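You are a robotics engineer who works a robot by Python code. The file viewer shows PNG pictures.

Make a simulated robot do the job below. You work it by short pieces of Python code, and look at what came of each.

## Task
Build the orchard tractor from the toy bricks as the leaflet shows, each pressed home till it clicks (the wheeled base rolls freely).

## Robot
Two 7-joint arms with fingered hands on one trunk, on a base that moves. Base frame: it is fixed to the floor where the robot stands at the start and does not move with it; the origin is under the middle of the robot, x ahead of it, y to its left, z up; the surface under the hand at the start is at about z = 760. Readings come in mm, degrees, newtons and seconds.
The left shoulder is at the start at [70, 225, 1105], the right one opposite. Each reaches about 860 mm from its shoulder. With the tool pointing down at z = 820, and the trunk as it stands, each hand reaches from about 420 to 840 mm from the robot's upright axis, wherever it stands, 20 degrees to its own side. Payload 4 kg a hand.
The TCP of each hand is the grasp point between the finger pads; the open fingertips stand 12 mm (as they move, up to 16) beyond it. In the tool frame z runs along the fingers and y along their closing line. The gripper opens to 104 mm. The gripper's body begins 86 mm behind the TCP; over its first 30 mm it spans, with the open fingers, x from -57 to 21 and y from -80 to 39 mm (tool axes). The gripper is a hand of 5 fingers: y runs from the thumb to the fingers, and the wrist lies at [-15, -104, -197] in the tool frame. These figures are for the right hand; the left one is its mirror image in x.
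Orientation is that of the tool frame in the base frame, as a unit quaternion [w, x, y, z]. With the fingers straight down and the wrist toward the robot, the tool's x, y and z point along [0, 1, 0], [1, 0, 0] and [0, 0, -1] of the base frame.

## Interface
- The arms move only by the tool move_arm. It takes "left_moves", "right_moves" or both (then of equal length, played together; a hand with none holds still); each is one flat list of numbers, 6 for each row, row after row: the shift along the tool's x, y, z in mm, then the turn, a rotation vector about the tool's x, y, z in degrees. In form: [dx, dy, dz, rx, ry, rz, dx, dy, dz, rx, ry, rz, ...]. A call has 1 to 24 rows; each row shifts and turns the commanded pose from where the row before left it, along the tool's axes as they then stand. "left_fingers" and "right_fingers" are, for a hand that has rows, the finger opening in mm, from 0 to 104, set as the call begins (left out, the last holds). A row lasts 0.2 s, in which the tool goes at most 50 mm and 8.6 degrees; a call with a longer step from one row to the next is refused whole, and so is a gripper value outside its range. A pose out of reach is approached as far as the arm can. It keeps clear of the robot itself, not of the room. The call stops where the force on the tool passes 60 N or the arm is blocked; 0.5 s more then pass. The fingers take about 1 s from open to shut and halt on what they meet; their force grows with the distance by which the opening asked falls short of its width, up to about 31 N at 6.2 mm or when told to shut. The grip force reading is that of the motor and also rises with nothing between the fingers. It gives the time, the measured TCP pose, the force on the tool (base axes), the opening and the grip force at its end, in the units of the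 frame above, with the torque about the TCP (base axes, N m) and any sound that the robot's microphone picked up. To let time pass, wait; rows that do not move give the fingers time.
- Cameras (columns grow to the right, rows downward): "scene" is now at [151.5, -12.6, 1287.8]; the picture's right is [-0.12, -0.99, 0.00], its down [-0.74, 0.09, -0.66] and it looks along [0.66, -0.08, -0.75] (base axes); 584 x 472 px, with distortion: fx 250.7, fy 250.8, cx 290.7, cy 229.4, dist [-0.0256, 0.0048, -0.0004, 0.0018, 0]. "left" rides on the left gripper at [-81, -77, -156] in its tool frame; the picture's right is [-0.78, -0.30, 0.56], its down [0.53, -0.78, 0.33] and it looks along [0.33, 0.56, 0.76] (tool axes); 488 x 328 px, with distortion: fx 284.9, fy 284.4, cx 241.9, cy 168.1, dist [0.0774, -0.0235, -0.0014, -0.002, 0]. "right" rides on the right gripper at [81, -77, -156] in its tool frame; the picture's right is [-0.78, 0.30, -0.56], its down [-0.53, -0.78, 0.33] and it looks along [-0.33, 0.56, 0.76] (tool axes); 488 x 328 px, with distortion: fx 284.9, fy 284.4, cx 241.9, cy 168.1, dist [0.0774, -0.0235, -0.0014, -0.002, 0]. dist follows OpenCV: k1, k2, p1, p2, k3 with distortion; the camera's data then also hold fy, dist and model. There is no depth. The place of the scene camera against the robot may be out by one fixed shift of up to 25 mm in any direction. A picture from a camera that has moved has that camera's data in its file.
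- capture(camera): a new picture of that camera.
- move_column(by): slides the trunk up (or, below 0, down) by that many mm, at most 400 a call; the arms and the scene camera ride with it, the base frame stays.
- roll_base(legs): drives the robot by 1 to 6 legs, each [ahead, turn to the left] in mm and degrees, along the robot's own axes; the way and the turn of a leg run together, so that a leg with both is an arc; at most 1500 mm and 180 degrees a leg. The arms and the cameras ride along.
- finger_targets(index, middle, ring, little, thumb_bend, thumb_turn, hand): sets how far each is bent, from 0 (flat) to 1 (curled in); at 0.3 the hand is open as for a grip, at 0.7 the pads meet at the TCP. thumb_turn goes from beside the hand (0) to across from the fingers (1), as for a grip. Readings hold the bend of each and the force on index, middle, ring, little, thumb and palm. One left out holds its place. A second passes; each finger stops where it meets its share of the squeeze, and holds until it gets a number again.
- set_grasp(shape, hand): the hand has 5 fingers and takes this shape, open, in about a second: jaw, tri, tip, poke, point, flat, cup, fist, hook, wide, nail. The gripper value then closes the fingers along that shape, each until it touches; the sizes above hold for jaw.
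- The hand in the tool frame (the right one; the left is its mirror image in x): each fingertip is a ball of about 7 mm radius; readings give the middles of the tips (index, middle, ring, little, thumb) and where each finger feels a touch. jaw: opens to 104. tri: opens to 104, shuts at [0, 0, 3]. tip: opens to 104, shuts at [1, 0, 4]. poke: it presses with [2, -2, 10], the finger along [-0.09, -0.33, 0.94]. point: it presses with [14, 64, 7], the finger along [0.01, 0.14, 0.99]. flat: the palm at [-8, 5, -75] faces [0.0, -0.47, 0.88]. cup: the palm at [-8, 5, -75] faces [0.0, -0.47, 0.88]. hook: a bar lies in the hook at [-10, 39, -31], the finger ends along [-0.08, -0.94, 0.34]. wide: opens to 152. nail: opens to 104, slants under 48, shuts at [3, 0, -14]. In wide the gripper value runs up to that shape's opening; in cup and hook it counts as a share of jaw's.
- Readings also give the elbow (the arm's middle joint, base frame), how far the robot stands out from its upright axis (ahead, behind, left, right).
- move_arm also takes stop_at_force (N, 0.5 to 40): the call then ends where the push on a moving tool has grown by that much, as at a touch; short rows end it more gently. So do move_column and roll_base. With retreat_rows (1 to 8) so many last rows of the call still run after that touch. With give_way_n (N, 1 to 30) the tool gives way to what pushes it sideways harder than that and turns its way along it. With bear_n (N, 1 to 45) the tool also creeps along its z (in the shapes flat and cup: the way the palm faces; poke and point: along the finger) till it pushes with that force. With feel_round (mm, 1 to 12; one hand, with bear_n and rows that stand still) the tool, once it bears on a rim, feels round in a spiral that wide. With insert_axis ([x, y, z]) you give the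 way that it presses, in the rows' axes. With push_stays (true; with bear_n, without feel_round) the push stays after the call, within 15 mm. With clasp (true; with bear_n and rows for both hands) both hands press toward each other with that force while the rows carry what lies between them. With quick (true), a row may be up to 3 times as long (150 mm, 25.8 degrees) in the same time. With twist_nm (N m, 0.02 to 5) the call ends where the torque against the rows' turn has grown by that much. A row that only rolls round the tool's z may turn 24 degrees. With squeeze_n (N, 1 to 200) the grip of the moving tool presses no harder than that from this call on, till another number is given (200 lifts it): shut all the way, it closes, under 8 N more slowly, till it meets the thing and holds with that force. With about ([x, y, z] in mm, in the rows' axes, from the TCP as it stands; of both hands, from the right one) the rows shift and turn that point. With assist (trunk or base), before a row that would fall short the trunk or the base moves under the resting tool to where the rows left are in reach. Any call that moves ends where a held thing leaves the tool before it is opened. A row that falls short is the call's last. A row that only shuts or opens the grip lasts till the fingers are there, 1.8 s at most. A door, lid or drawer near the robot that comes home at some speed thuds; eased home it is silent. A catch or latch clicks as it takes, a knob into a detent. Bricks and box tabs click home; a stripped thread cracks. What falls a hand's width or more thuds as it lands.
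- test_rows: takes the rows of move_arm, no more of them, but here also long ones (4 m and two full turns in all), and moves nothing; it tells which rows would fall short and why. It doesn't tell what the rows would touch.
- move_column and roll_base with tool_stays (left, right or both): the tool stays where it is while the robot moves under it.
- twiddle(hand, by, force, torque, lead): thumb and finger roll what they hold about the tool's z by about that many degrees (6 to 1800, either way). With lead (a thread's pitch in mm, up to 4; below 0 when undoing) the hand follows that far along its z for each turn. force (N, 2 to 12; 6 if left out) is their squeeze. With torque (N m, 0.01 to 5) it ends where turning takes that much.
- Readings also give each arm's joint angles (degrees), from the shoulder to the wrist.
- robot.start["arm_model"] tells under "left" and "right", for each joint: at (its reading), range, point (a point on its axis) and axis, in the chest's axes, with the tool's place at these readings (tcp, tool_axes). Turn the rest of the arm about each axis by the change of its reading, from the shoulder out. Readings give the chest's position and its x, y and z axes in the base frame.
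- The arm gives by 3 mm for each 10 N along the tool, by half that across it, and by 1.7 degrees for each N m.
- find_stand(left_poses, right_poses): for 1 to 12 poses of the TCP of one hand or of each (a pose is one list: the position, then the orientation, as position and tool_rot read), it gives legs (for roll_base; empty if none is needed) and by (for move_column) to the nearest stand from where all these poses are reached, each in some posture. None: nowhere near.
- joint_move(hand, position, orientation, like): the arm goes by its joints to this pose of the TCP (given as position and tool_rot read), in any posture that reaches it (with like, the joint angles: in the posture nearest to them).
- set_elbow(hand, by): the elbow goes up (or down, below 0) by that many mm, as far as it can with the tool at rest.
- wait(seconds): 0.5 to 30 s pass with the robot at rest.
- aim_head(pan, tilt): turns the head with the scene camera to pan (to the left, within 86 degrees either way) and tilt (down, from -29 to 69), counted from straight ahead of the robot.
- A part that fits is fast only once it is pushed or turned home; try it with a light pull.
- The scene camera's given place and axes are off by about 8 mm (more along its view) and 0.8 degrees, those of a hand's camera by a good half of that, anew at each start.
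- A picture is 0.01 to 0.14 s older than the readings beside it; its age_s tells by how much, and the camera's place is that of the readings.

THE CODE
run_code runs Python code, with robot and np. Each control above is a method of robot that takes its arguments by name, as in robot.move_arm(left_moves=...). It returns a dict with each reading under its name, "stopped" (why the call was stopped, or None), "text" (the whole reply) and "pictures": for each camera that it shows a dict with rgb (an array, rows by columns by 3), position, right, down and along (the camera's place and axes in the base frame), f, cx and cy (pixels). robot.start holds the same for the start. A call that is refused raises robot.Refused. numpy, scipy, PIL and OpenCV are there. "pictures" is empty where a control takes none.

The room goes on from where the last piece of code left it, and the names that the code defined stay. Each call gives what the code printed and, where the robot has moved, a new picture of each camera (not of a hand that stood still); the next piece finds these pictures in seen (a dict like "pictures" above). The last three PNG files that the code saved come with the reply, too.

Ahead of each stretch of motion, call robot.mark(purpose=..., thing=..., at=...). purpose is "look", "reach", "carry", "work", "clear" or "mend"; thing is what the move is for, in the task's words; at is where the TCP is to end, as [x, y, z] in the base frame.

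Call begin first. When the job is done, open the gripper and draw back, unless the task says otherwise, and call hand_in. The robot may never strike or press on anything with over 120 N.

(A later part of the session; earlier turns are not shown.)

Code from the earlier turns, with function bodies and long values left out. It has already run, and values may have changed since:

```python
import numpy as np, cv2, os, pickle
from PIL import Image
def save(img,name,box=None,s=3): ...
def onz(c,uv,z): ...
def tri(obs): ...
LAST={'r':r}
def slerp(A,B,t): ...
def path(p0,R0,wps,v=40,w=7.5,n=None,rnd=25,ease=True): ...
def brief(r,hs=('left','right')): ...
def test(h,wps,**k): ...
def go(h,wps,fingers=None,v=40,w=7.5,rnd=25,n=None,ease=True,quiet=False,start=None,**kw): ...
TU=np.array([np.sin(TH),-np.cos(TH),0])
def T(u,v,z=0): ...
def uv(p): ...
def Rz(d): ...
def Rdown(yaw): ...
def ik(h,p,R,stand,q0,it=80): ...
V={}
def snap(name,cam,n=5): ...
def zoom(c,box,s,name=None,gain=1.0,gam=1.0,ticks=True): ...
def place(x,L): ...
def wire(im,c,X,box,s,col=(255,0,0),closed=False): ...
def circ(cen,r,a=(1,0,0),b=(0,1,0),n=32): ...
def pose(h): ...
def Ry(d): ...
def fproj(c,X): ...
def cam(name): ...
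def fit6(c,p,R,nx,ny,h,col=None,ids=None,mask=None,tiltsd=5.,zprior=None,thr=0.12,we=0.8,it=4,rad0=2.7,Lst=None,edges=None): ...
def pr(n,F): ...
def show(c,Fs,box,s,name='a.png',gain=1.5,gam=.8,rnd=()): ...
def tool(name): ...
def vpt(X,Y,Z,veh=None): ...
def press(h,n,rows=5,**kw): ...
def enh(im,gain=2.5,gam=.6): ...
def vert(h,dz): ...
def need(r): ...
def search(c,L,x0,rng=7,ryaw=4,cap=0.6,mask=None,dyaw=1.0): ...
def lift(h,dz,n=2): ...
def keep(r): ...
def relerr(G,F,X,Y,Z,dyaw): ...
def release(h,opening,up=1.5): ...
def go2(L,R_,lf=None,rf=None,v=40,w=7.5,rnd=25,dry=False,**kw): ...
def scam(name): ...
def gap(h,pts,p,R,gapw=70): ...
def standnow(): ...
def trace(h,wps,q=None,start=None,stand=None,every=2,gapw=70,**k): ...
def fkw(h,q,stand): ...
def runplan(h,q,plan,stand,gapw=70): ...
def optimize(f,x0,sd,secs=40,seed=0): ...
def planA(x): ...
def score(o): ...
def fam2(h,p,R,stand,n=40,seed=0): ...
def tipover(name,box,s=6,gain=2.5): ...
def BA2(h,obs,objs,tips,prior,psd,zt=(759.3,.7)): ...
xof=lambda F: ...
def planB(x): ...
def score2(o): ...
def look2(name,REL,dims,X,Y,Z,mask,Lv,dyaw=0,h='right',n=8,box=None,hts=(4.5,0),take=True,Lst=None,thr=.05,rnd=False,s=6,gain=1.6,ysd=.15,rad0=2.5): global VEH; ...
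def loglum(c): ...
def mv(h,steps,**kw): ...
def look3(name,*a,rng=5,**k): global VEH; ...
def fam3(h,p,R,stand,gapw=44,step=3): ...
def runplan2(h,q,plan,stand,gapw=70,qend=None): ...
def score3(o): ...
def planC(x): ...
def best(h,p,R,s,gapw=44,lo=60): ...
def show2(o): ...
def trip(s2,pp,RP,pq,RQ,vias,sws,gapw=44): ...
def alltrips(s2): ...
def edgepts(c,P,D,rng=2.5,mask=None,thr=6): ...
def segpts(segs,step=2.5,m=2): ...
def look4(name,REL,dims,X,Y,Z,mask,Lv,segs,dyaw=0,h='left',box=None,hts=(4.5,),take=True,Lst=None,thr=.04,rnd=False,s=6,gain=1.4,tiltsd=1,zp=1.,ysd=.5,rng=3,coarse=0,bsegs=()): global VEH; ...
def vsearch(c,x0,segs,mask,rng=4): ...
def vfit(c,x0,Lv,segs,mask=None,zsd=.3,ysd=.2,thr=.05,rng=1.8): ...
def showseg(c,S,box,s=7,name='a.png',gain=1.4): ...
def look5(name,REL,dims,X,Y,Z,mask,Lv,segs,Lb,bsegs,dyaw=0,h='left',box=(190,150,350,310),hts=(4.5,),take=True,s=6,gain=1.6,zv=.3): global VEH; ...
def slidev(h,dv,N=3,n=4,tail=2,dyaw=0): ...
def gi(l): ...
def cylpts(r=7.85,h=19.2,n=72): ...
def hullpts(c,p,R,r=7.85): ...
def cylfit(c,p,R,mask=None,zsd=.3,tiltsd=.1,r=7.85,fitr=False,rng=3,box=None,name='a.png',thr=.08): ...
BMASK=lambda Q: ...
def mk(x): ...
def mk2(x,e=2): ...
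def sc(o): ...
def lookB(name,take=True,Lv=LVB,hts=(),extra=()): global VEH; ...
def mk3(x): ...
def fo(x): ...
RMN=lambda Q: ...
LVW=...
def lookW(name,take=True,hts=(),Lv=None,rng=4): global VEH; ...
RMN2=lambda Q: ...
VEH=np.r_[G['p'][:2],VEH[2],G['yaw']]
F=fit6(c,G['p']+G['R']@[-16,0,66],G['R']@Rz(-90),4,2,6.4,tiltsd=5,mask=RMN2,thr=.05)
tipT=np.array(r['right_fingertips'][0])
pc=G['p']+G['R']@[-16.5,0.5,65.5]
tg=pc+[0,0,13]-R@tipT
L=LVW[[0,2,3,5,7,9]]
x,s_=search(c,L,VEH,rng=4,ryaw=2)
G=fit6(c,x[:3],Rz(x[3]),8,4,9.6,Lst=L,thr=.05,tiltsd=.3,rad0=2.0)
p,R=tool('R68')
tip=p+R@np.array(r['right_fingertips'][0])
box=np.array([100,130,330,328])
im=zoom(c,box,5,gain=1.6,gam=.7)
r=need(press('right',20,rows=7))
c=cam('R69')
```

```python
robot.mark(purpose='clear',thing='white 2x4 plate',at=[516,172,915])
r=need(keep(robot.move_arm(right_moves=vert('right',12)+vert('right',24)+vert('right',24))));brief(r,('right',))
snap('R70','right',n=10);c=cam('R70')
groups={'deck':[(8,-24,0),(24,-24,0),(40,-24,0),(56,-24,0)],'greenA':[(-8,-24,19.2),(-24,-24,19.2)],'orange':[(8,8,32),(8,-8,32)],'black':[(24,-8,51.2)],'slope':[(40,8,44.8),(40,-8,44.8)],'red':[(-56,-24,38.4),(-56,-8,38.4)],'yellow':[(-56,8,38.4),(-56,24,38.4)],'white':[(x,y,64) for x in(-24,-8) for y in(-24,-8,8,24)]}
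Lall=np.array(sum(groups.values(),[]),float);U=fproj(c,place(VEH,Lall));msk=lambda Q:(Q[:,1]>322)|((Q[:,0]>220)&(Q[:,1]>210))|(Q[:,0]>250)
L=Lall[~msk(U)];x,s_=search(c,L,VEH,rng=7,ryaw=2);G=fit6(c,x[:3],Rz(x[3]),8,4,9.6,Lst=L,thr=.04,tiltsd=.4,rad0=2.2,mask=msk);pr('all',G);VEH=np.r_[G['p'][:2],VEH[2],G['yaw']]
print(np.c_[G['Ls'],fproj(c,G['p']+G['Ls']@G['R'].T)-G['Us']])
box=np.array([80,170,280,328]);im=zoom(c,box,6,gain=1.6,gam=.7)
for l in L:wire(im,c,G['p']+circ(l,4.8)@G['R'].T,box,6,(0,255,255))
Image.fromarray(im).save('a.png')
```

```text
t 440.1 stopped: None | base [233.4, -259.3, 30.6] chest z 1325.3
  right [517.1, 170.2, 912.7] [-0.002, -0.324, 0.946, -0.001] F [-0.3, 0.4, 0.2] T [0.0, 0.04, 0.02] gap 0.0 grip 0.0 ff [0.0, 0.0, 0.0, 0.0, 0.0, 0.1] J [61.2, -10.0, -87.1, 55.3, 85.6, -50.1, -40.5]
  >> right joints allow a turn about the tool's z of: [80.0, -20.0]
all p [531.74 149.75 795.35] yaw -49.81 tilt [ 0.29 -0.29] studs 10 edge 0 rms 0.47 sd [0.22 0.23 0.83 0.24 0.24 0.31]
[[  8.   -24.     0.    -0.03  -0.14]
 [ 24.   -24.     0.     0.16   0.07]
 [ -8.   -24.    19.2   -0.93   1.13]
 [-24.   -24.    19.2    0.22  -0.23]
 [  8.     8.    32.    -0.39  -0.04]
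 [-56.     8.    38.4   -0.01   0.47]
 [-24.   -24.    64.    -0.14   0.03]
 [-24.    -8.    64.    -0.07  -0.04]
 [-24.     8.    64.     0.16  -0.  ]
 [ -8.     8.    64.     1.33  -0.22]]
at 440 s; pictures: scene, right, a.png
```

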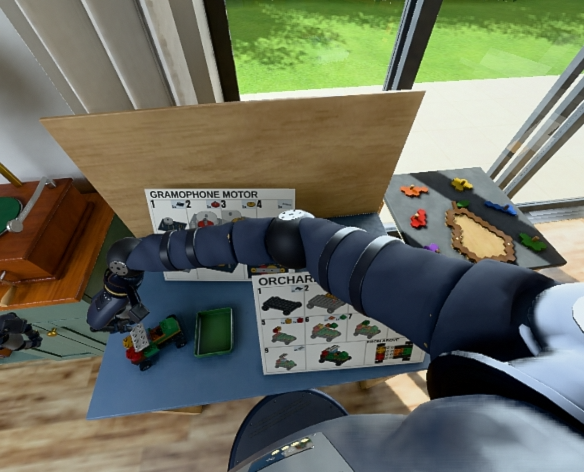

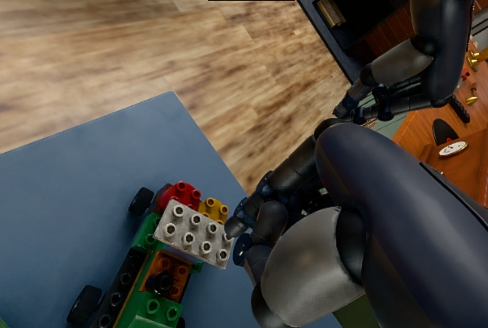

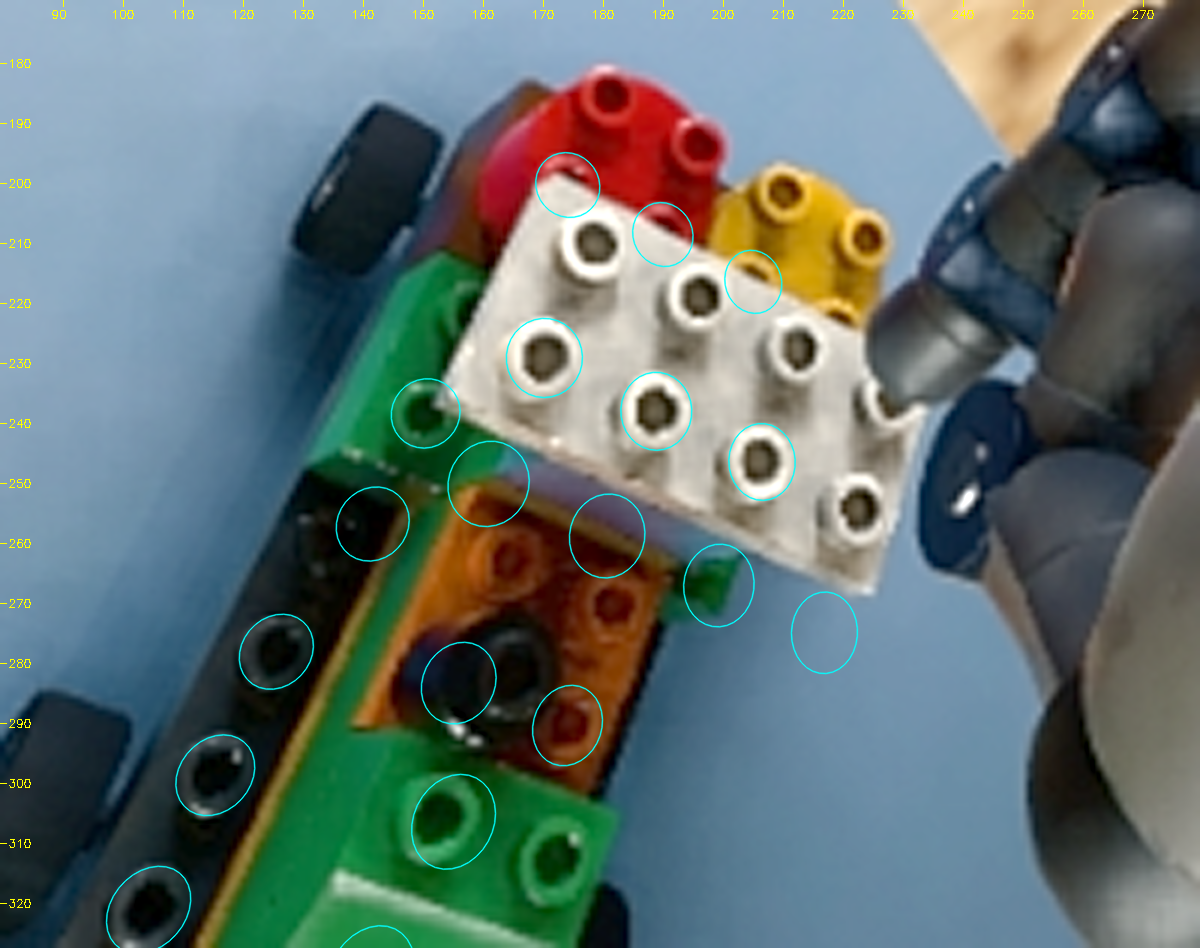

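```python
VEH[:3]=VEH[:3]+Rz(VEH[3])@[-16,0,0]
U=fproj(c,place(VEH,Lall));msk=lambda Q:(Q[:,1]>322)|((Q[:,0]>222)&(Q[:,1]>222)&(Q[:,1]<243))|(Q[:,0]>232)
L=Lall[~msk(U)];L=np.array([l for l in L if tuple(l)!=(-24,-24,19.2)]);G=fit6(c,VEH[:3],Rz(VEH[3]),8,4,9.6,Lst=L,thr=.04,tiltsd=.4,rad0=2.2,mask=msk);pr('all',G);VEH=np.r_[G['p'][:2],VEH[2],G['yaw']]
print(np.c_[G['Ls'],fproj(c,G['p']+G['Ls']@G['R'].T)-G['Us']])
F=fit6(c,G['p']+G['R']@[-16,0,64],G['R']@Rz(-90),4,2,6.4,tiltsd=5,mask=msk,thr=.05);print('white',relerr(G,F,-16,0,57.6,-90),F['ns'])
im=zoom(c,box,6,gain=1.6,gam=.7)
for l in L:wire(im,c,G['p']+circ(l,4.8)@G['R'].T,box,6,(0,255,255))
Image.fromarray(im).save('a.png')
save(enh(cam('R1')['rgb'],1.3,.8),'b.png',box=(0,200,245,328),s=5)
print([k for k in V if V[k][1]=='left'][:8])
```

```text
all p [521.63 162.03 794.59] yaw -49.88 tilt [0.18 0.11] studs 20 edge 0 rms 0.21 sd [0.13 0.16 0.33 0.13 0.15 0.11]
[[  8.   -24.     0.     0.21  -0.49]
 [ 24.   -24.     0.    -0.11   0.04]
 [ 40.   -24.     0.     0.12   0.2 ]
 [ -8.   -24.    19.2    0.21  -0.03]
 [  8.     8.    32.     0.02  -0.65]
 [  8.    -8.    32.     0.29  -0.49]
 [ 24.    -8.    51.2   -0.16  -0.03]
 [ 40.     8.    44.8   -0.16   0.12]
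 [ 40.    -8.    44.8   -0.3    0.2 ]
 [-56.   -24.    38.4   -0.26   0.18]
 [-56.    -8.    38.4   -0.44   0.14]
 [-56.     8.    38.4    0.02   0.06]
 [-56.    24.    38.4   -0.08  -0.03]
 [-24.   -24.    64.     0.01  -0.08]
 [-24.    -8.    64.    -0.04   0.08]
 [-24.     8.    64.     0.07  -0.07]
 [ -8.   -24.    64.     0.1    0.02]
 [ -8.    -8.    64.     0.05  -0.06]
 [ -8.     8.    64.     0.16  -0.02]
 [ -8.    24.    64.     0.1    0.09]]
white (array([-0.23,  0.15, -0.43]), np.float64(-0.023548554877095285), array([ 0.49, -0.12])) 7
['L0', 'L1', 'L2', 'L3', 'L4', 'L5', 'L6', 'L7']
at 440 s; pictures: a.png, b.png
```

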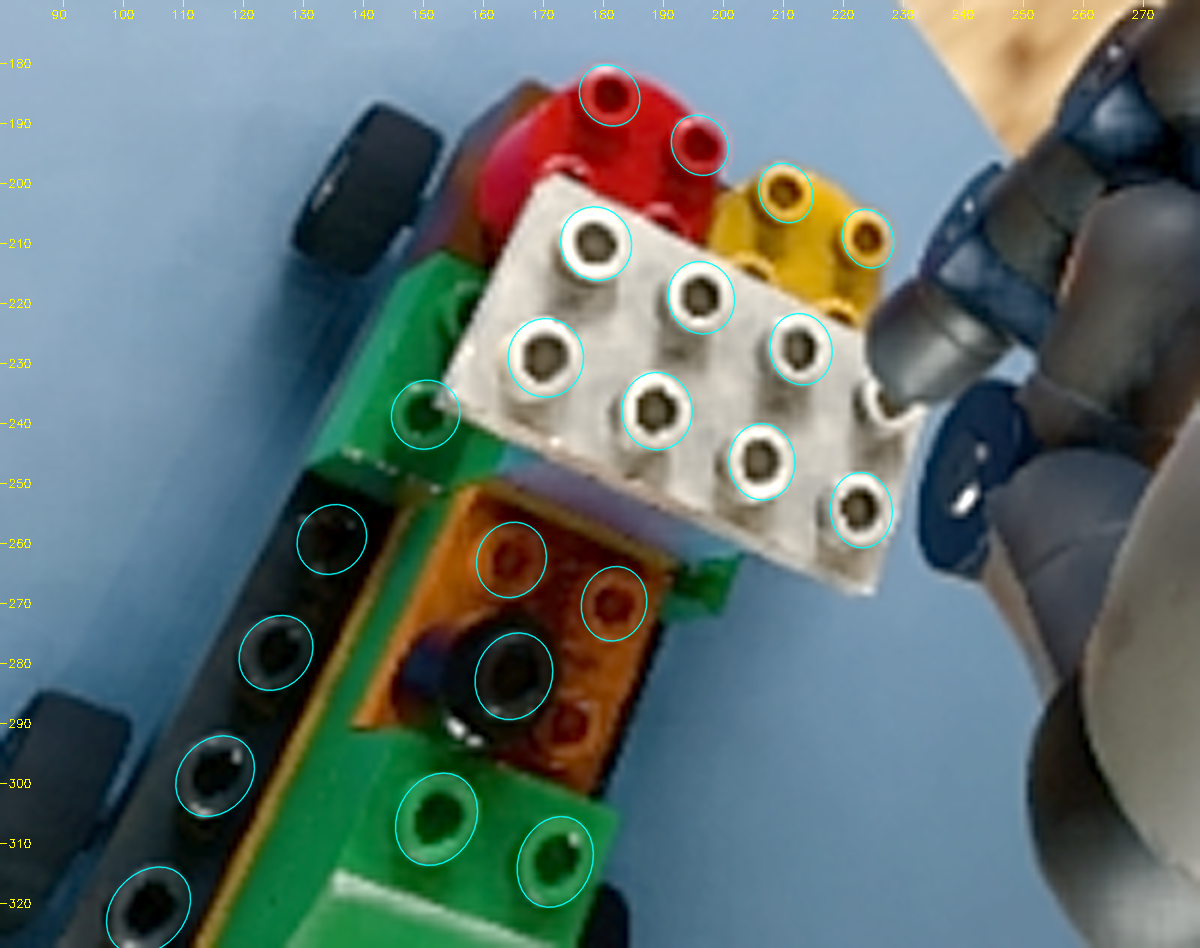

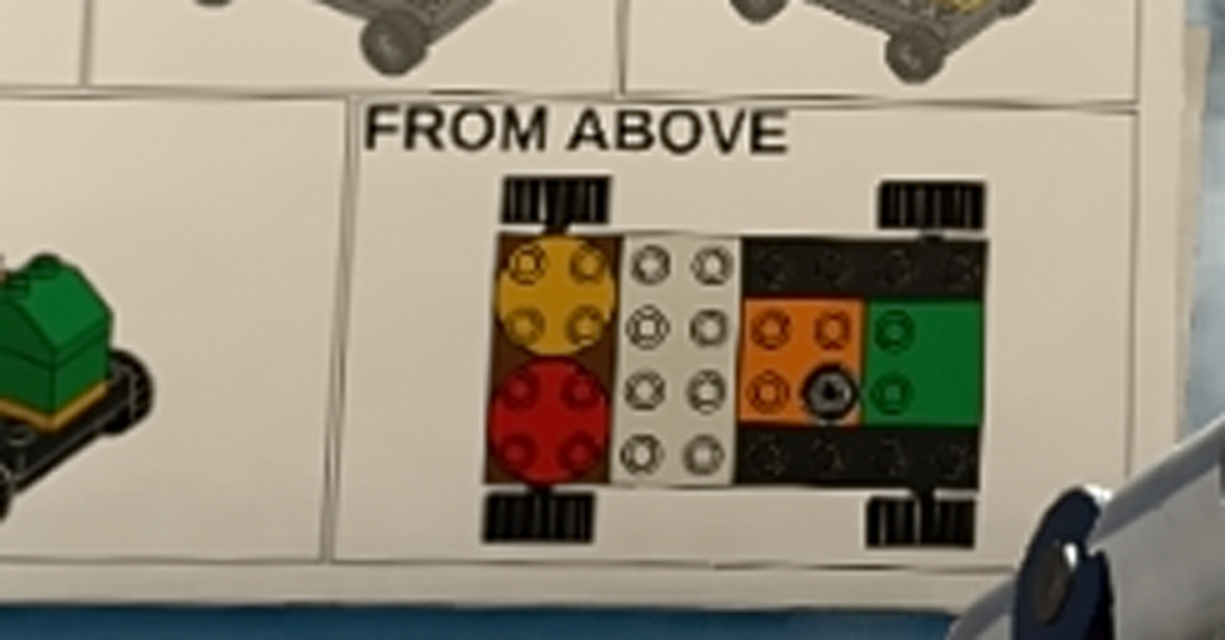

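```python
save(enh(scam('S0')['rgb'],1.1,.9),'a.png',s=2);save(enh(cam('L93')['rgb'],1.3,.8),'b.png',box=(180,0,488,130),s=4)
print([(k,V[k][2]['t'],V[k][2]['robot x, y, heading']) for k in V if V[k][1]=='scene'])
save(enh(scam('S4')['rgb'],1.1,.9),'c.png',s=2)
```

```text
[('S0', 0.0, [-1.2, -1.4, 0.0]), ('S1', 3.7, [-1.2, -1.4, 0.0]), ('S2', 8.1, [-1.2, -1.4, 0.0]), ('S3', 60.9, [-1.0, -1.4, 0.1]), ('S4', 64.0, [-1.2, -1.4, 0.0]), ('S5', 70.8, [-1.2, -1.4, 0.0]), ('S6', 141.4, [-1.2, -1.4, 0.0]), ('S7', 159.6, [236.8, -257.2, 40.6]), ('S8', 159.6, [236.8, -257.2, 40.6]), ('S79', 322.9, [233.4, -259.3, 30.6])]
at 440 s; pictures: a.png, b.png, c.png
```

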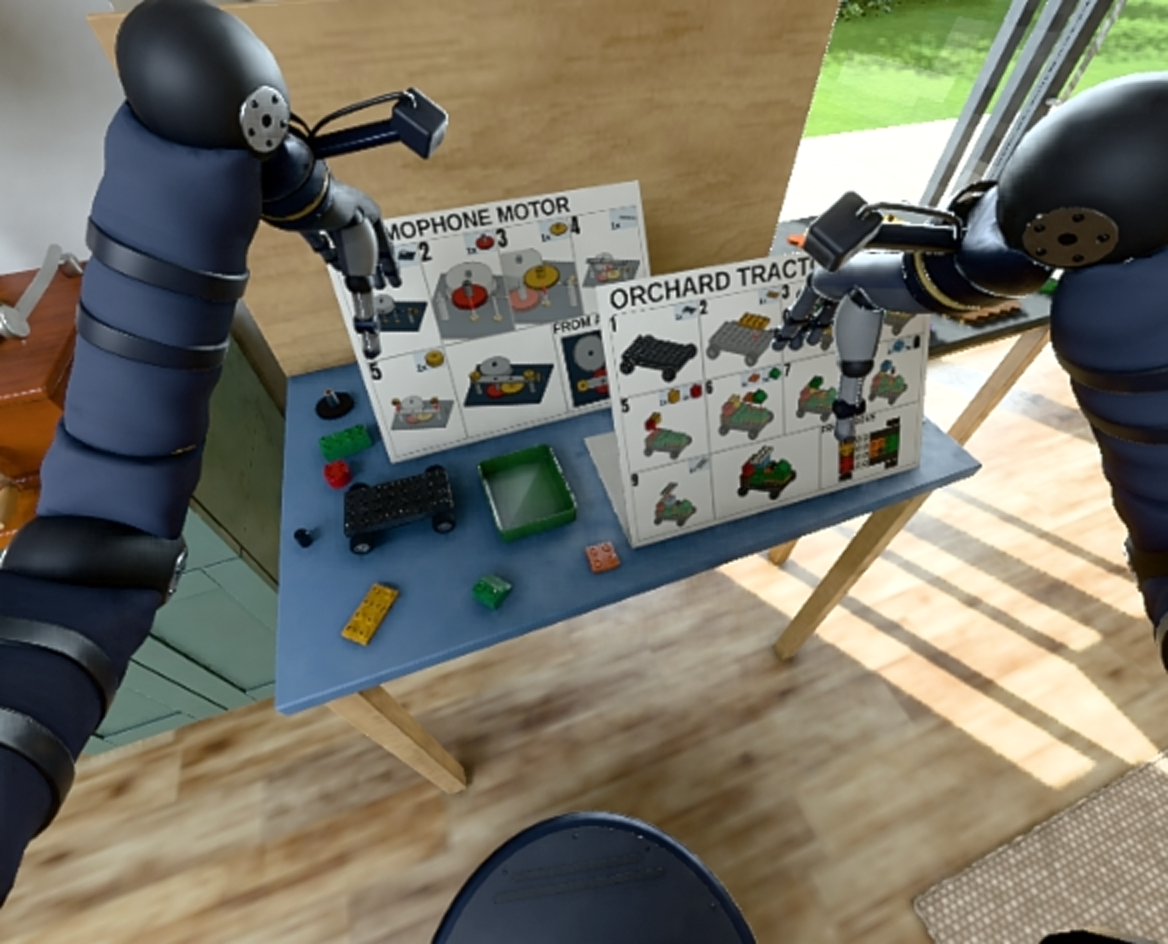

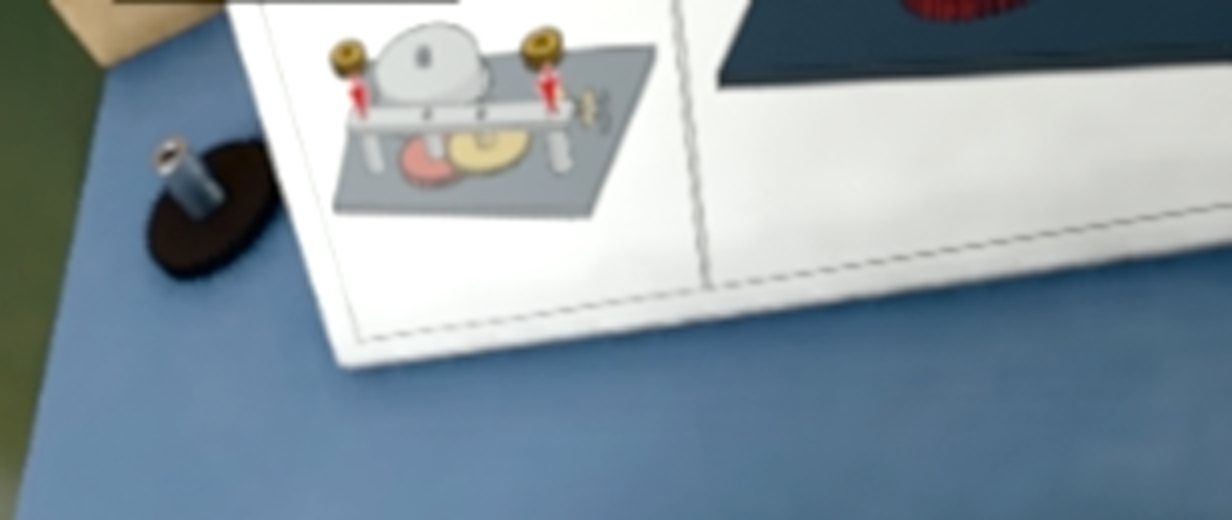

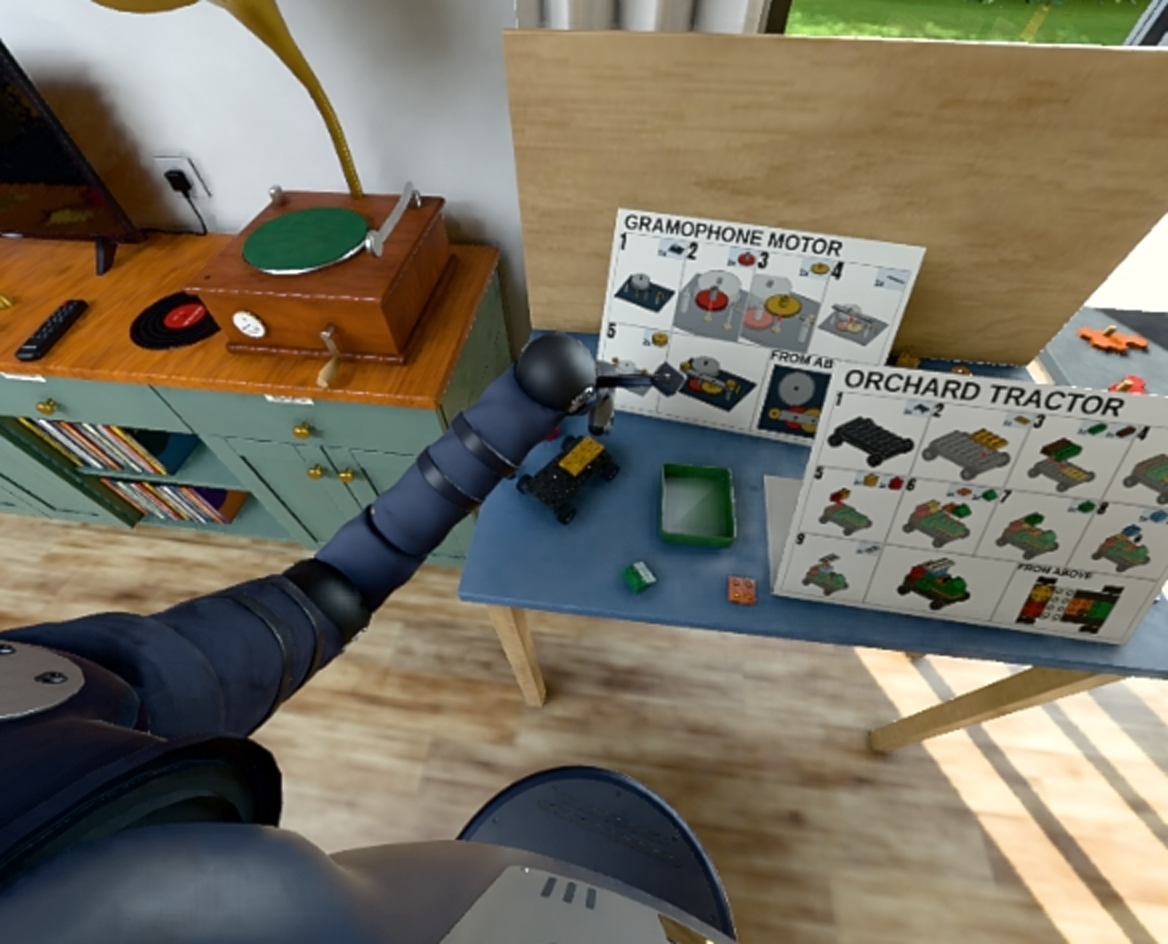

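```python
s0,s4,s9=scam('S0'),scam('S4'),scam('S79')
def U_(c,px,z):return uv(onz(c,[np.array(px,float)],z)[0]).round()
print('start BL',U_(s0,(196,231),762),'TR',U_(s0,(319,90.5),1024),U_(s4,(462.5,123),1024),'TL',U_(s4,(309,104),1024))
print('now BL',U_(s9,(164.5,280),762),U_(cam('L93'),(180+340/4,367/4),762),U_(cam('L83'),(408,27),762),'TL',U_(s9,(143.5,188.5),1024),'TR',U_(s9,(296,188.5),1024))
print('table back-left',U_(s0,(144,188),760),U_(s9,(136,237),760),'front-left',U_(s0,(137.5,353.5),760),U_(s9,(86,417),760))
c=cam('L93');print('gear',U_(c,(180+210/4,210/4),764),'shaft top',uv(tri([(c,(180+172/4,158/4)),(cam('R47'),(311.5,94.5))])[0]))
print('bottom edge',U_(c,(180+1228/4,245/4),762))
b=tri([(s4,(193,148)),(s9,(25,258))]);print('box front right top',uv(b[0]).round(),b[1])
b=tri([(s4,(219,202)),(s9,(78.5,299))]);print('cabinet front right top',uv(b[0]).round(),b[1])
print('tray',[U_(s0,p,790) for p in ((239,231),(273,222),(289,251))],[U_(s9,p,790) for p in ((197,311),(232,307.5),(231,351))])
```

```text
start BL [143. 291. 762.] TR [ 561.  435. 1024.] [ 571.  449. 1024.] TL [ 155.  506. 1024.]
now BL [124. 358. 762.] [131. 355. 762.] [131. 355. 762.] TL [ 146.  507. 1024.] TR [ 568.  446. 1024.]
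table back-left [ -2. 548. 760.] [-13. 553. 760.] front-left [ -4.   5. 760.] [ -9.  10. 760.]
gear [ 70. 439. 764.] shaft top [ 75.12 433.58 794.39]
bottom edge [337. 325. 762.]
box front right top [-177.  373.  941.] [array([-0., -0.]), array([0., 0.])]
cabinet front right top [-118.  314.  781.] [array([-0.5, -0.7]), array([0.8, 0.6])]
tray [array([255., 223., 790.]), array([349., 223., 790.]), array([356., 116., 790.])] [array([249., 229., 790.]), array([350., 227., 790.]), array([348., 109., 790.])]
at 440 s; pictures: none, as the robot has not moved
```

```python
RH=Rdown(4.6)@Ry(-45);print(RH[:,2]@TU,RH[2,2])
EA=T(136.3-36,399+5,848);pl_,Rl_=pose('left');pr_,Rr_=pose('right')
WL=[(T(40,340,885),slerp(Rl_,RH,.8)),(EA,RH)];WR=[(pr_+[15,-10,45],Rr_),(T(330,280,1060),Rdown(80))]
q=trace('left',WL,gapw=36);trace('right',WR,gapw=60)
q2=trace('left',[(T(149,399,836),RH),(T(157,325,836),RH)],q=q,gapw=36)
for qq in (q,q2):
    pts=fkw('left',qq,standnow())[2];arm=np.linspace(pts[3],pts[5],20);print('to box corner',np.linalg.norm(arm-T(-177,373,941),axis=1).min().round(),uv(pts[5]).round())
go2(WL,WR,v=36,dry=True);test('left',WL+[(T(149,399,836),RH),(T(157,325,836),RH)]);
```

```text
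0.6997714870580508 -0.7071067811865474
0 [-67. 171. 904.] q [  7  37   0  93  33 -64  12] e 0 sw 42 elbow [  53. -221. 1067.] (399, 279, 628)
2 [-31. 227. 898.] q [ 18  34  -4  80  47 -64   0] e 0 sw 37 elbow [  55. -166. 1070.] (364, 215, 625)
4 [  5. 284. 891.] q [ 31  27  -7  60  59 -66 -15] e 0 sw 30 elbow [  65.  -96. 1083.] (311, 153, 596)
6 [ 41. 340. 883.] q [ 56  18  -7  12  69 -66 -44] e 0 sw 17 elbow [  80.   17. 1165.] (246, 92, 556)
8 [ 88. 391. 855.] q [ 52  13  -8  17  72 -66 -43] e 51 sw 15 elbow [ 109.   44. 1177.] (208, 27, 510)
9 [100. 404. 848.] q [ 51  11  -9  17  74 -66 -44] e 65 sw 15 elbow [ 118.   47. 1174.] (192, 21, 499)
min gaps (arm, hand, motor) [192  21 499] max err 64.6
0 [145. 164. 931.] q [ 63  -8 -87  59  86 -51 -39] e 0 sw 70 elbow [ 536.  181. 1179.] (82, 183, 455)
2 [186. 193. 977.] q [ 68   3 -86  75  80 -51 -21] e 0 sw 74 elbow [ 591.  217. 1201.] (112, 170, 428)
4 [ 238.  224. 1007.] q [ 70  14 -86  89  71 -52   1] e 0 sw 77 elbow [ 652.  237. 1218.] (136, 142, 390)
6 [ 291.  256. 1037.] q [ 72  24 -84 100  63 -56  18] e 0 sw 78 elbow [ 707.  244. 1233.] (163, 110, 361)
8 [ 330.  280. 1060.] q [ 73  30 -82 105  59 -60  29] e 0 sw 79 elbow [ 742.  243. 1244.] (176, 100, 346)
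min gaps (arm, hand, motor) [ 82 100 346] max err 0.3
0 [144. 374. 860.] q [ 58   9  -8   3  75 -63 -51] e 17 sw -165 elbow [ 125.   24. 1134.] (180, -2, 453)
2 [155. 343. 836.] q [ 54  10  -9   3  79 -65 -55] e 11 sw -163 elbow [ 125.   11. 1119.] (181, 10, 436)
3 [157. 325. 836.] q [ 54  11  -9   2  80 -66 -56] e 2 sw -163 elbow [ 121.   33. 1150.] (188, 25, 433)
min gaps (arm, hand, motor) [167  -9 433] max err 35.9
to box corner 204.0 [ -13.  273. 1009.]
to box corner 213.0 [ -8. 245. 963.]
left hand would fall short: row 7, 8, 9, 10 (row 7: the arm is stretched; short by 6.0 mm and 1.0 degrees; the last pose is in reach with the trunk moved by -200.0 mm; with assist the robot looks for a place from which the rows are in reach)
left fingertips at the last pose, as now bent (base frame): [[749.0, 257.0, 847.0], [740.0, 309.0, 884.0], [738.0, 326.0, 877.0], [735.0, 336.0, 872.0], [741.0, 259.0, 845.0]]
right fingertips at the last pose, as now bent (base frame): [[676.0, 12.0, 1059.0], [686.0, 6.0, 1109.0], [701.0, 0.0, 1117.0], [713.0, -4.0, 1124.0], [671.0, 9.0, 1103.0]]
left hand would fall short: row 2, 3, 4 (row 2: the arm is stretched; short by 96.0 mm and 12.0 degrees; another posture of the arm reaches the last pose; with assist the robot looks for a place from which the rows are in reach)
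left fingertips at the last pose, as now bent (base frame): [[684.0, 184.0, 835.0], [675.0, 236.0, 871.0], [673.0, 253.0, 864.0], [670.0, 264.0, 859.0], [676.0, 187.0, 833.0]]
at 440 s; pictures: scene
```

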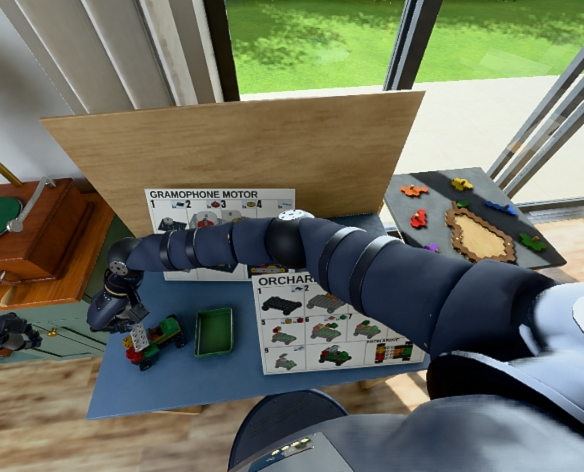

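```python
E0=T(131,355,762);Ug=(T(337,325,762)-E0);Ug/=np.linalg.norm(Ug);Ng=np.array([-Ug[1],Ug[0],0]);Vg=Ng*.5+[0,0,.866];Bg=Ng*.866-[0,0,.5]
print('normal yaw',np.degrees(np.arctan2(Ng[1],Ng[0])))
def sheetd(X):
    d=X-E0;a=np.clip(d@Ug,0,420);b=np.clip(d@Vg,0,301);return np.linalg.norm(d-a[:,None]*Ug-b[:,None]*Vg,axis=1)
def tiphand(p,R,g):
    seg=lambda pts,rs:(np.vstack([np.linspace(a,b,6) for a,b in zip(pts[:-1],pts[1:])]),np.concatenate([np.linspace(a,b,6) for a,b in zip(rs[:-1],rs[1:])]))
    I,ri=seg(np.array([(0,g,3.5),(-2,g+8,-18),(-6,g*.5+27,-42),(-12,32,-68)]),[7,8,9,11]);Th,rt=seg(np.array([(0,-g,2),(0,-g-8,-20),(-3,-g*.4-35,-50),(-3,-45,-80)]),[8,11,16,22])
    Ot=np.array([(10,20,-24),(27,20,-24),(44,20,-36),(8,-4,-47),(25,-7,-55),(0,0,-95),(-81,-77,-156)]);ro=np.array([9,9,8,8,8,24,30])
    return [round(float((sheetd(p+P_@R.T)-r_).min())) for P_,r_ in ((I,ri),(Th,rt),(Ot,ro))]
st=standnow();qL=np.array(LAST['r']['left_joint angles'])
for yw,rl in ((20,-30),(28,-30),(28,-38),(35,-38),(28,-45),(38,-45)):
    RH=Rdown(yw)@Ry(rl);g=28
    tipI=E0+Vg*(75/.866)+Ug*13+Bg*24;pI=tipI-RH@np.array([0,g,3.5]);pA=pI-Ug*34+[0,0,8]
    a=ik('left',pA,RH,st,qL);b=ik('left',pI,RH,st,a[0])
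    print(yw,rl,uv(pI).round(),'q4',a[0][3].round(),b[0][3].round(),'err',round(a[1]),round(b[1]),'gaps in',tiphand(pI,RH,g),'pulled 16',tiphand(pI-Ng*16,RH,g),'A',tiphand(pA,RH,g))
```

```text
normal yaw 4.57420297604624
20 -30 [155. 389. 828.] q4 28.0 37.0 err 0 0 gaps in [0, 16, -2] pulled 16 [-6, 29, 4] A [22, 20, 31]
28 -30 [159. 389. 828.] q4 41.0 47.0 err 0 0 gaps in [0, 13, -5] pulled 16 [-7, 27, 5] A [22, 17, 30]
28 -38 [158. 389. 828.] q4 31.0 40.0 err 0 0 gaps in [5, 13, -2] pulled 16 [-5, 27, 5] A [22, 17, 32]
35 -38 [162. 390. 828.] q4 42.0 48.0 err 0 0 gaps in [4, 11, -5] pulled 16 [-6, 25, 6] A [22, 15, 30]
28 -45 [158. 389. 827.] q4 15.0 30.0 err 0 0 gaps in [7, 13, -1] pulled 16 [-4, 27, 5] A [22, 17, 33]
38 -45 [163. 390. 827.] q4 40.0 45.0 err 0 0 gaps in [5, 10, -4] pulled 16 [-5, 23, 6] A [22, 14, 30]
at 440 s; pictures: none, as the robot has not moved
```

```python
for yw,rl,g in ((10,-45,47),(16,-45,47),(16,-50,47),(22,-50,47),(10,-45,58),(16,-50,58),(16,-55,58)):
    RH=Rdown(yw)@Ry(rl)
    tipI=E0+Vg*(70/.866)+Ug*13+Bg*22+[0,0,11];pI=tipI-RH@np.array([0,g,3.5]);pA=pI-Ug*34+[0,0,8]
    a=ik('left',pA,RH,st,qL);b=ik('left',pI,RH,st,a[0])
    print(yw,rl,g,uv(pI).round(),'q4',a[0][3].round(),b[0][3].round(),'err',round(a[1]),round(b[1]),'gaps in',tiphand(pI,RH,g),'pulled 12',tiphand(pI-Ng*12,RH,g),'A',tiphand(pA,RH,g))
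```

```text
10 -45 47 [148. 365. 834.] q4 17.0 17.0 err 28 16 gaps in [2, 57, 10] pulled 12 [-4, 68, 19] A [17, 62, 40]
16 -45 47 [153. 365. 834.] q4 17.0 17.0 err 12 0 gaps in [1, 56, 10] pulled 12 [-5, 66, 20] A [17, 60, 38]
16 -50 47 [152. 365. 834.] q4 17.0 17.0 err 23 10 gaps in [3, 56, 9] pulled 12 [-4, 66, 19] A [17, 60, 38]
22 -50 47 [157. 365. 834.] q4 7.0 26.0 err 3 0 gaps in [2, 54, 10] pulled 12 [-6, 64, 20] A [17, 58, 36]
10 -45 58 [147. 354. 834.] q4 17.0 14.0 err 21 15 gaps in [1, 76, 18] pulled 12 [-4, 87, 27] A [17, 81, 43]
16 -50 58 [153. 354. 834.] q4 17.0 7.0 err 15 1 gaps in [2, 75, 17] pulled 12 [-4, 85, 27] A [17, 79, 41]
16 -55 58 [153. 354. 834.] q4 17.0 17.0 err 26 14 gaps in [4, 75, 16] pulled 12 [-4, 85, 25] A [17, 79, 41]
at 440 s; pictures: none, as the robot has not moved
```

```python
for yw,rl,g in ((28,-45,47),(32,-45,47),(32,-52,47),(40,-52,47),(32,-45,58),(40,-55,58)):
    RH=Rdown(yw)@Ry(rl)
    tipI=E0+Vg*(70/.866)+Ug*13+Bg*24+[0,0,12];pI=tipI-RH@np.array([0,g,3.5]);pA=pI-Ug*34+[0,0,8]
    a=ik('left',pA,RH,st,qL);b=ik('left',pI,RH,st,a[0])
    print(yw,rl,g,uv(pI).round(),'q4',a[0][3].round(),b[0][3].round(),'err',round(a[1]),round(b[1]),'gaps in',tiphand(pI,RH,g),'pulled 14',tiphand(pI-Ng*14,RH,g),'A',tiphand(pA,RH,g),'tip',uv(tipI).round())
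```

```text
28 -45 47 [163. 368. 834.] q4 38.0 45.0 err 0 0 gaps in [0, 50, 10] pulled 14 [-7, 62, 22] A [18, 54, 32] tip [153. 414. 832.]
32 -45 47 [166. 368. 834.] q4 44.0 50.0 err 0 0 gaps in [-1, 47, 11] pulled 14 [-8, 59, 23] A [18, 51, 31] tip [153. 414. 832.]
32 -52 47 [165. 368. 834.] q4 35.0 43.0 err 0 0 gaps in [2, 47, 9] pulled 14 [-7, 59, 20] A [18, 51, 31] tip [153. 414. 832.]
40 -52 47 [172. 371. 834.] q4 47.0 52.0 err 0 0 gaps in [0, 41, 9] pulled 14 [-8, 54, 21] A [18, 45, 28] tip [153. 414. 832.]
32 -45 58 [169. 358. 834.] q4 49.0 54.0 err 0 0 gaps in [-2, 64, 18] pulled 14 [-8, 76, 30] A [18, 68, 33] tip [153. 414. 832.]
40 -55 58 [177. 361. 834.] q4 49.0 53.0 err 0 0 gaps in [-1, 57, 16] pulled 14 [-7, 69, 28] A [18, 61, 29] tip [153. 414. 832.]
at 440 s; pictures: none, as the robot has not moved
```

```python
RH=Rdown(30)@Ry(-51);g=51
tipI=E0+Vg*(72/.866)+Ug*13+Bg*30+[0,0,14];pI=tipI-RH@np.array([0,g,3.5]);pA=pI-Ug*36+[0,0,8]
print(uv(pI),uv(pA),tiphand(pI,RH,g),tiphand(pA,RH,g),[tiphand(pI-Ng*k,RH,g)[0] for k in (5,10,15)])
WL=[(pA-Ug*55-Ng*35+[0,0,30],slerp(Rl_,RH,.85)),(pA,RH)];WR=[(pr_+[15,-10,45],Rr_),(T(330,270,1065),Rdown(85))]
ps=path(pl_,Rl_,WL,30);print([min(tiphand(p_,R_,g)) for p_,R_ in ps])
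q=trace('left',WL,gapw=86,every=3,v=30);t=go2(WL,WR,v=30,dry=True)
t2=test('left',WL+[(pI,RH),(pI-Ng*75+Ug*8,RH)])
```

```text
[166.03 370.44 835.2 ] [130.41 375.62 843.2 ] [3, 50, 7] [23, 54, 31] [1, -1, -3]
[287, 260, 232, 205, 178, 151, 125, 100, 76, 50, 29, 23]
0 [-67. 168. 904.] q [  6  37   1  94  31 -64  14] e 0 sw 42 elbow [  57. -225. 1065.] (400, 277, 626)
3 [-15. 236. 892.] q [ 15  30  -2  83  43 -61   8] e 0 sw 34 elbow [  73. -173. 1055.] (353, 195, 610)
6 [ 36. 303. 881.] q [ 24  23  -3  66  56 -57  -2] e 0 sw 25 elbow [  96. -113. 1055.] (296, 116, 553)
9 [ 95. 360. 861.] q [ 34  14   0  44  68 -53 -19] e 0 sw 14 elbow [ 125.  -49. 1070.] (227, 40, 490)
11 [130. 376. 843.] q [ 38  10   2  32  74 -52 -28] e 0 sw 7 elbow [ 140.  -23. 1080.] (189, 13, 453)
min gaps (arm, hand, motor) [189  13 453] max err 0.3
every row is in reach
left fingertips at the last pose, as now bent (base frame): [[730.0, 222.0, 843.0], [697.0, 269.0, 873.0], [689.0, 282.0, 865.0], [682.0, 290.0, 859.0], [721.0, 221.0, 841.0]]
right fingertips at the last pose, as now bent (base frame): [[666.0, 10.0, 1064.0], [677.0, 5.0, 1114.0], [692.0, -1.0, 1122.0], [704.0, -4.0, 1129.0], [662.0, 6.0, 1108.0]]
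every row is in reach
left fingertips at the last pose, as now bent (base frame): [[659.0, 173.0, 835.0], [626.0, 219.0, 865.0], [617.0, 233.0, 856.0], [610.0, 241.0, 850.0], [650.0, 172.0, 832.0]]
at 440 s; pictures: scene
```

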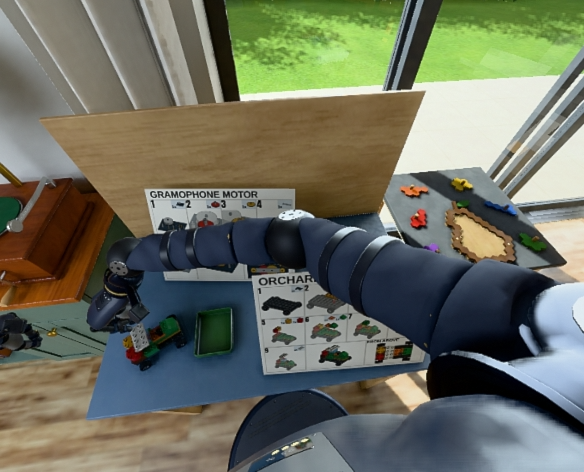

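```python
robot.mark(purpose='mend',thing='gramophone leaflet',at=[float(k) for k in pI])
r=need(go2(WL,WR,lf=86,v=30));print(r['left_fingertips'])
snap('L96','left',n=6);c=cam('L96');box=np.array([0,0,488,328]);im=zoom(c,box,2.5,gain=1.3,gam=.8,ticks=False)
wire(im,c,np.array([E0+Ug*k for k in np.linspace(200,0,12)]+[E0+Vg*k for k in np.linspace(0,200,12)]),box,2.5,(255,0,0));Image.fromarray(im).save('a.png')
snap('S80','scene',n=6);zoom(scam('S80'),np.array([60,170,260,390]),5,name='b.png',gain=1.2,gam=.85)
```

```text
t 443.0 stopped: None | base [233.4, -259.3, 30.6] chest z 1325.5
  left [726.0, 226.2, 844.1] [0.372, 0.455, 0.78, -0.216] F [0.3, 0.1, -0.1] T [0.05, 0.01, 0.0] gap 85.2 grip 0.1 ff [0.1, 0.0, 0.0, 0.0, 0.1, 0.0] J [38.2, 9.7, 1.8, 30.5, 74.2, -51.7, -29.6]
  right [667.5, 7.9, 1066.7] [-0.002, 0.044, 0.999, 0.0] F [-0.7, -1.1, 0.1] T [0.0, 0.0, -0.03] gap 0.0 grip 0.0 ff [0.0, 0.0, 0.0, 0.0, 0.0, 0.0] J [75.6, 30.7, -83.4, 105.9, 64.1, -58.0, 23.5]
  >> left joints allow a turn about the tool's z of: [0.0, -80.0]
  >> right joints allow a turn about the tool's z of: [150.0, -180.0]
[[0.6, 50.7, 3.9], [8.6, -4.1, -47.7], [24.4, -7.0, -55.8], [35.9, -8.1, -62.2], [0.5, -51.6, 2.0]]
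at 443 s; pictures: scene, right, left, a.png, b.png
```

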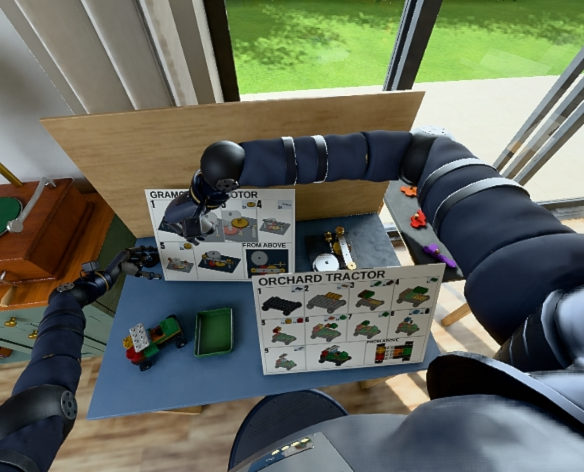

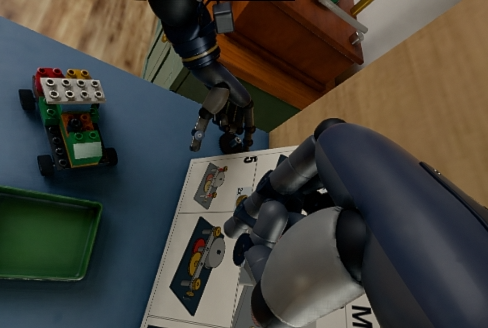

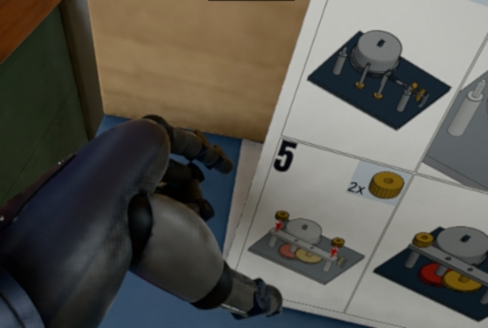

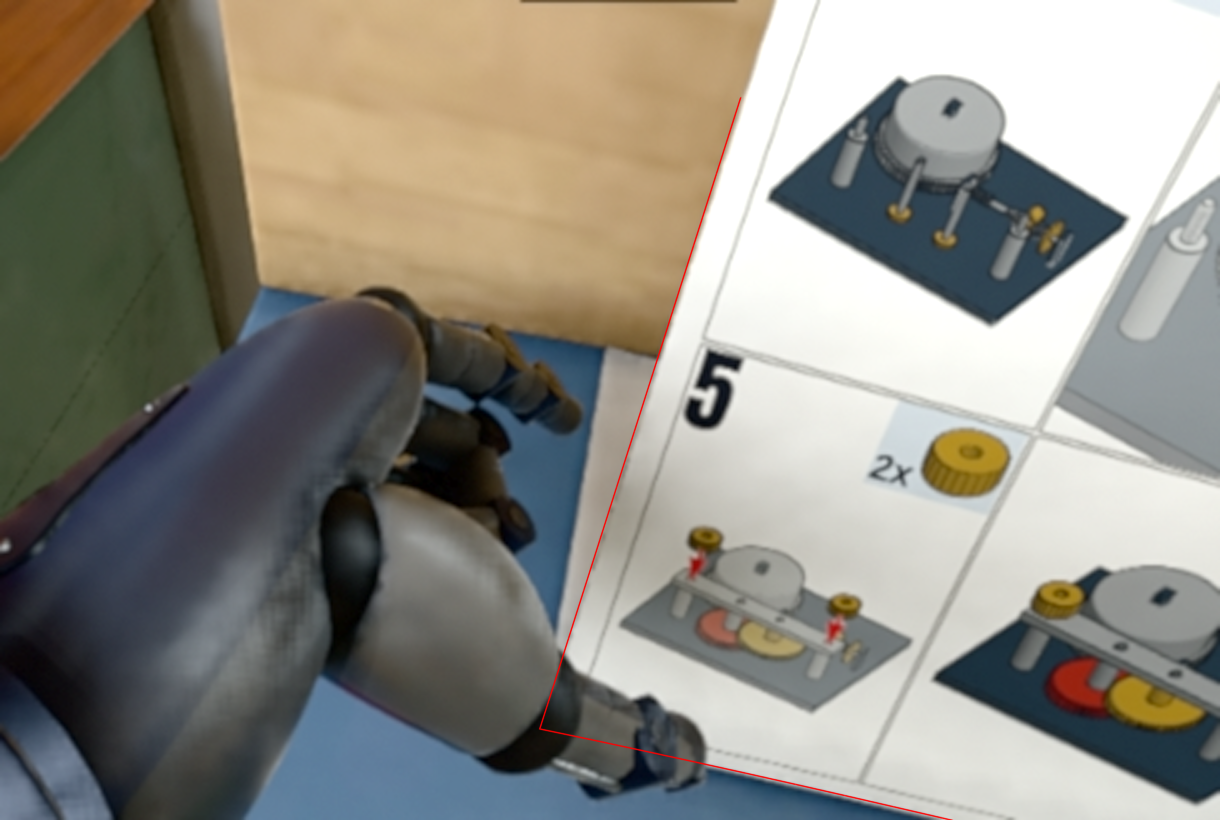

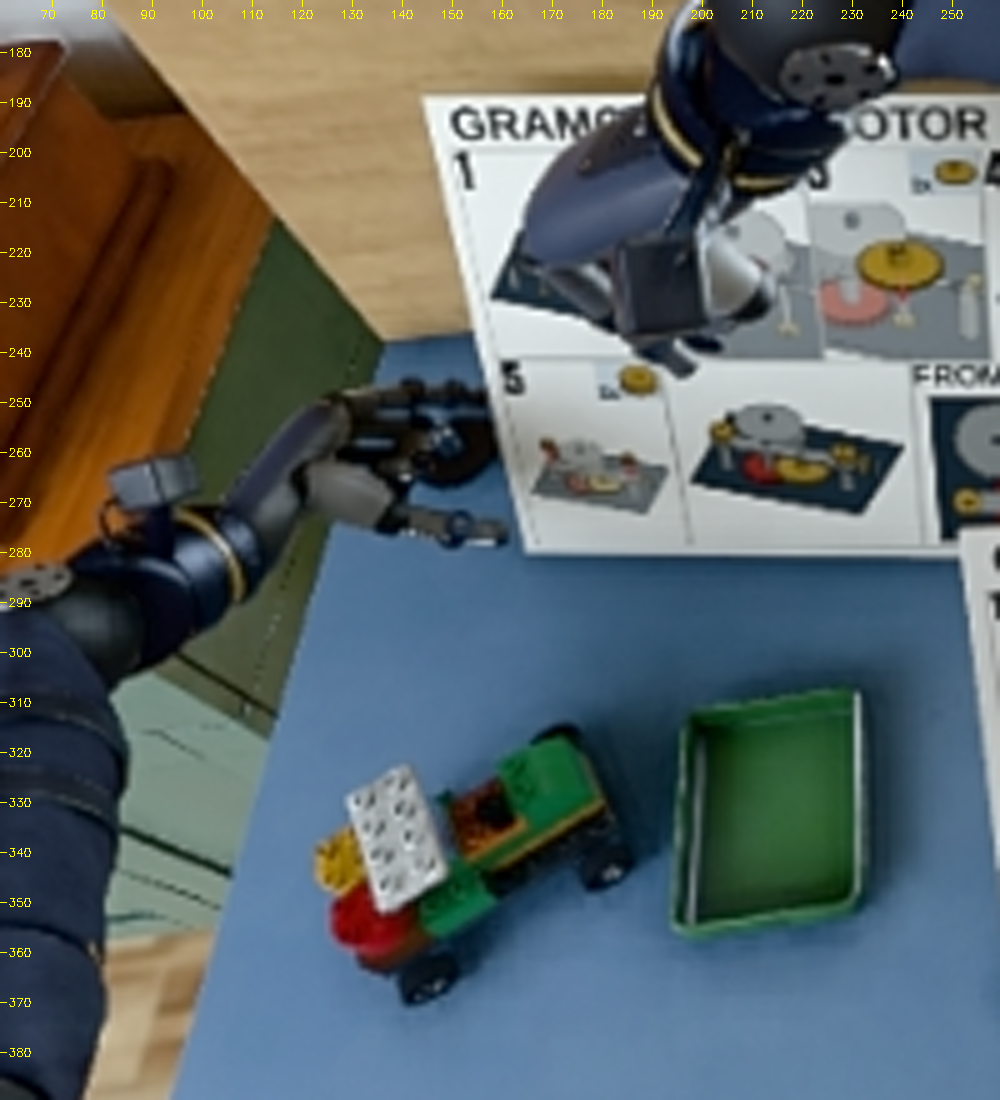

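```python
pE=pI-Ng*68+Ug*7
r=go('left',[(pI,RH),(pE,RH)],v=10,rnd=6,stop_at_force=6);print(r['left_fingertips'],r.get('left_touch'))
snap('L97','left',n=6);snap('S81','scene',n=6);snap('R71','right',n=6)
zoom(scam('S81'),np.array([60,170,330,390]),4,name='b.png',gain=1.2,gam=.85)
```

```text
t 447.6 stopped: None | base [233.4, -259.3, 30.6] chest z 1325.0
  left [661.9, 179.5, 834.3] [0.372, 0.452, 0.782, -0.214] F [-0.5, 0.7, -0.6] T [-0.02, -0.02, 0.01] gap 85.7 grip 0.0 ff [0.7, 0.0, 0.1, 0.0, 0.0, 0.0] J [17.1, 12.7, -1.8, 62.1, 72.3, -51.0, -14.6]
  >> left joints allow a turn about the tool's z of: [40.0, -120.0]
[[0.6, 50.7, 3.9], [8.6, -4.1, -47.7], [24.4, -7.0, -55.8], [35.9, -8.1, -62.2], [0.5, -51.6, 2.0]] [[-4.1, 45.3, -2.8], None, None, None, None]
at 448 s; pictures: scene, left, b.png
```

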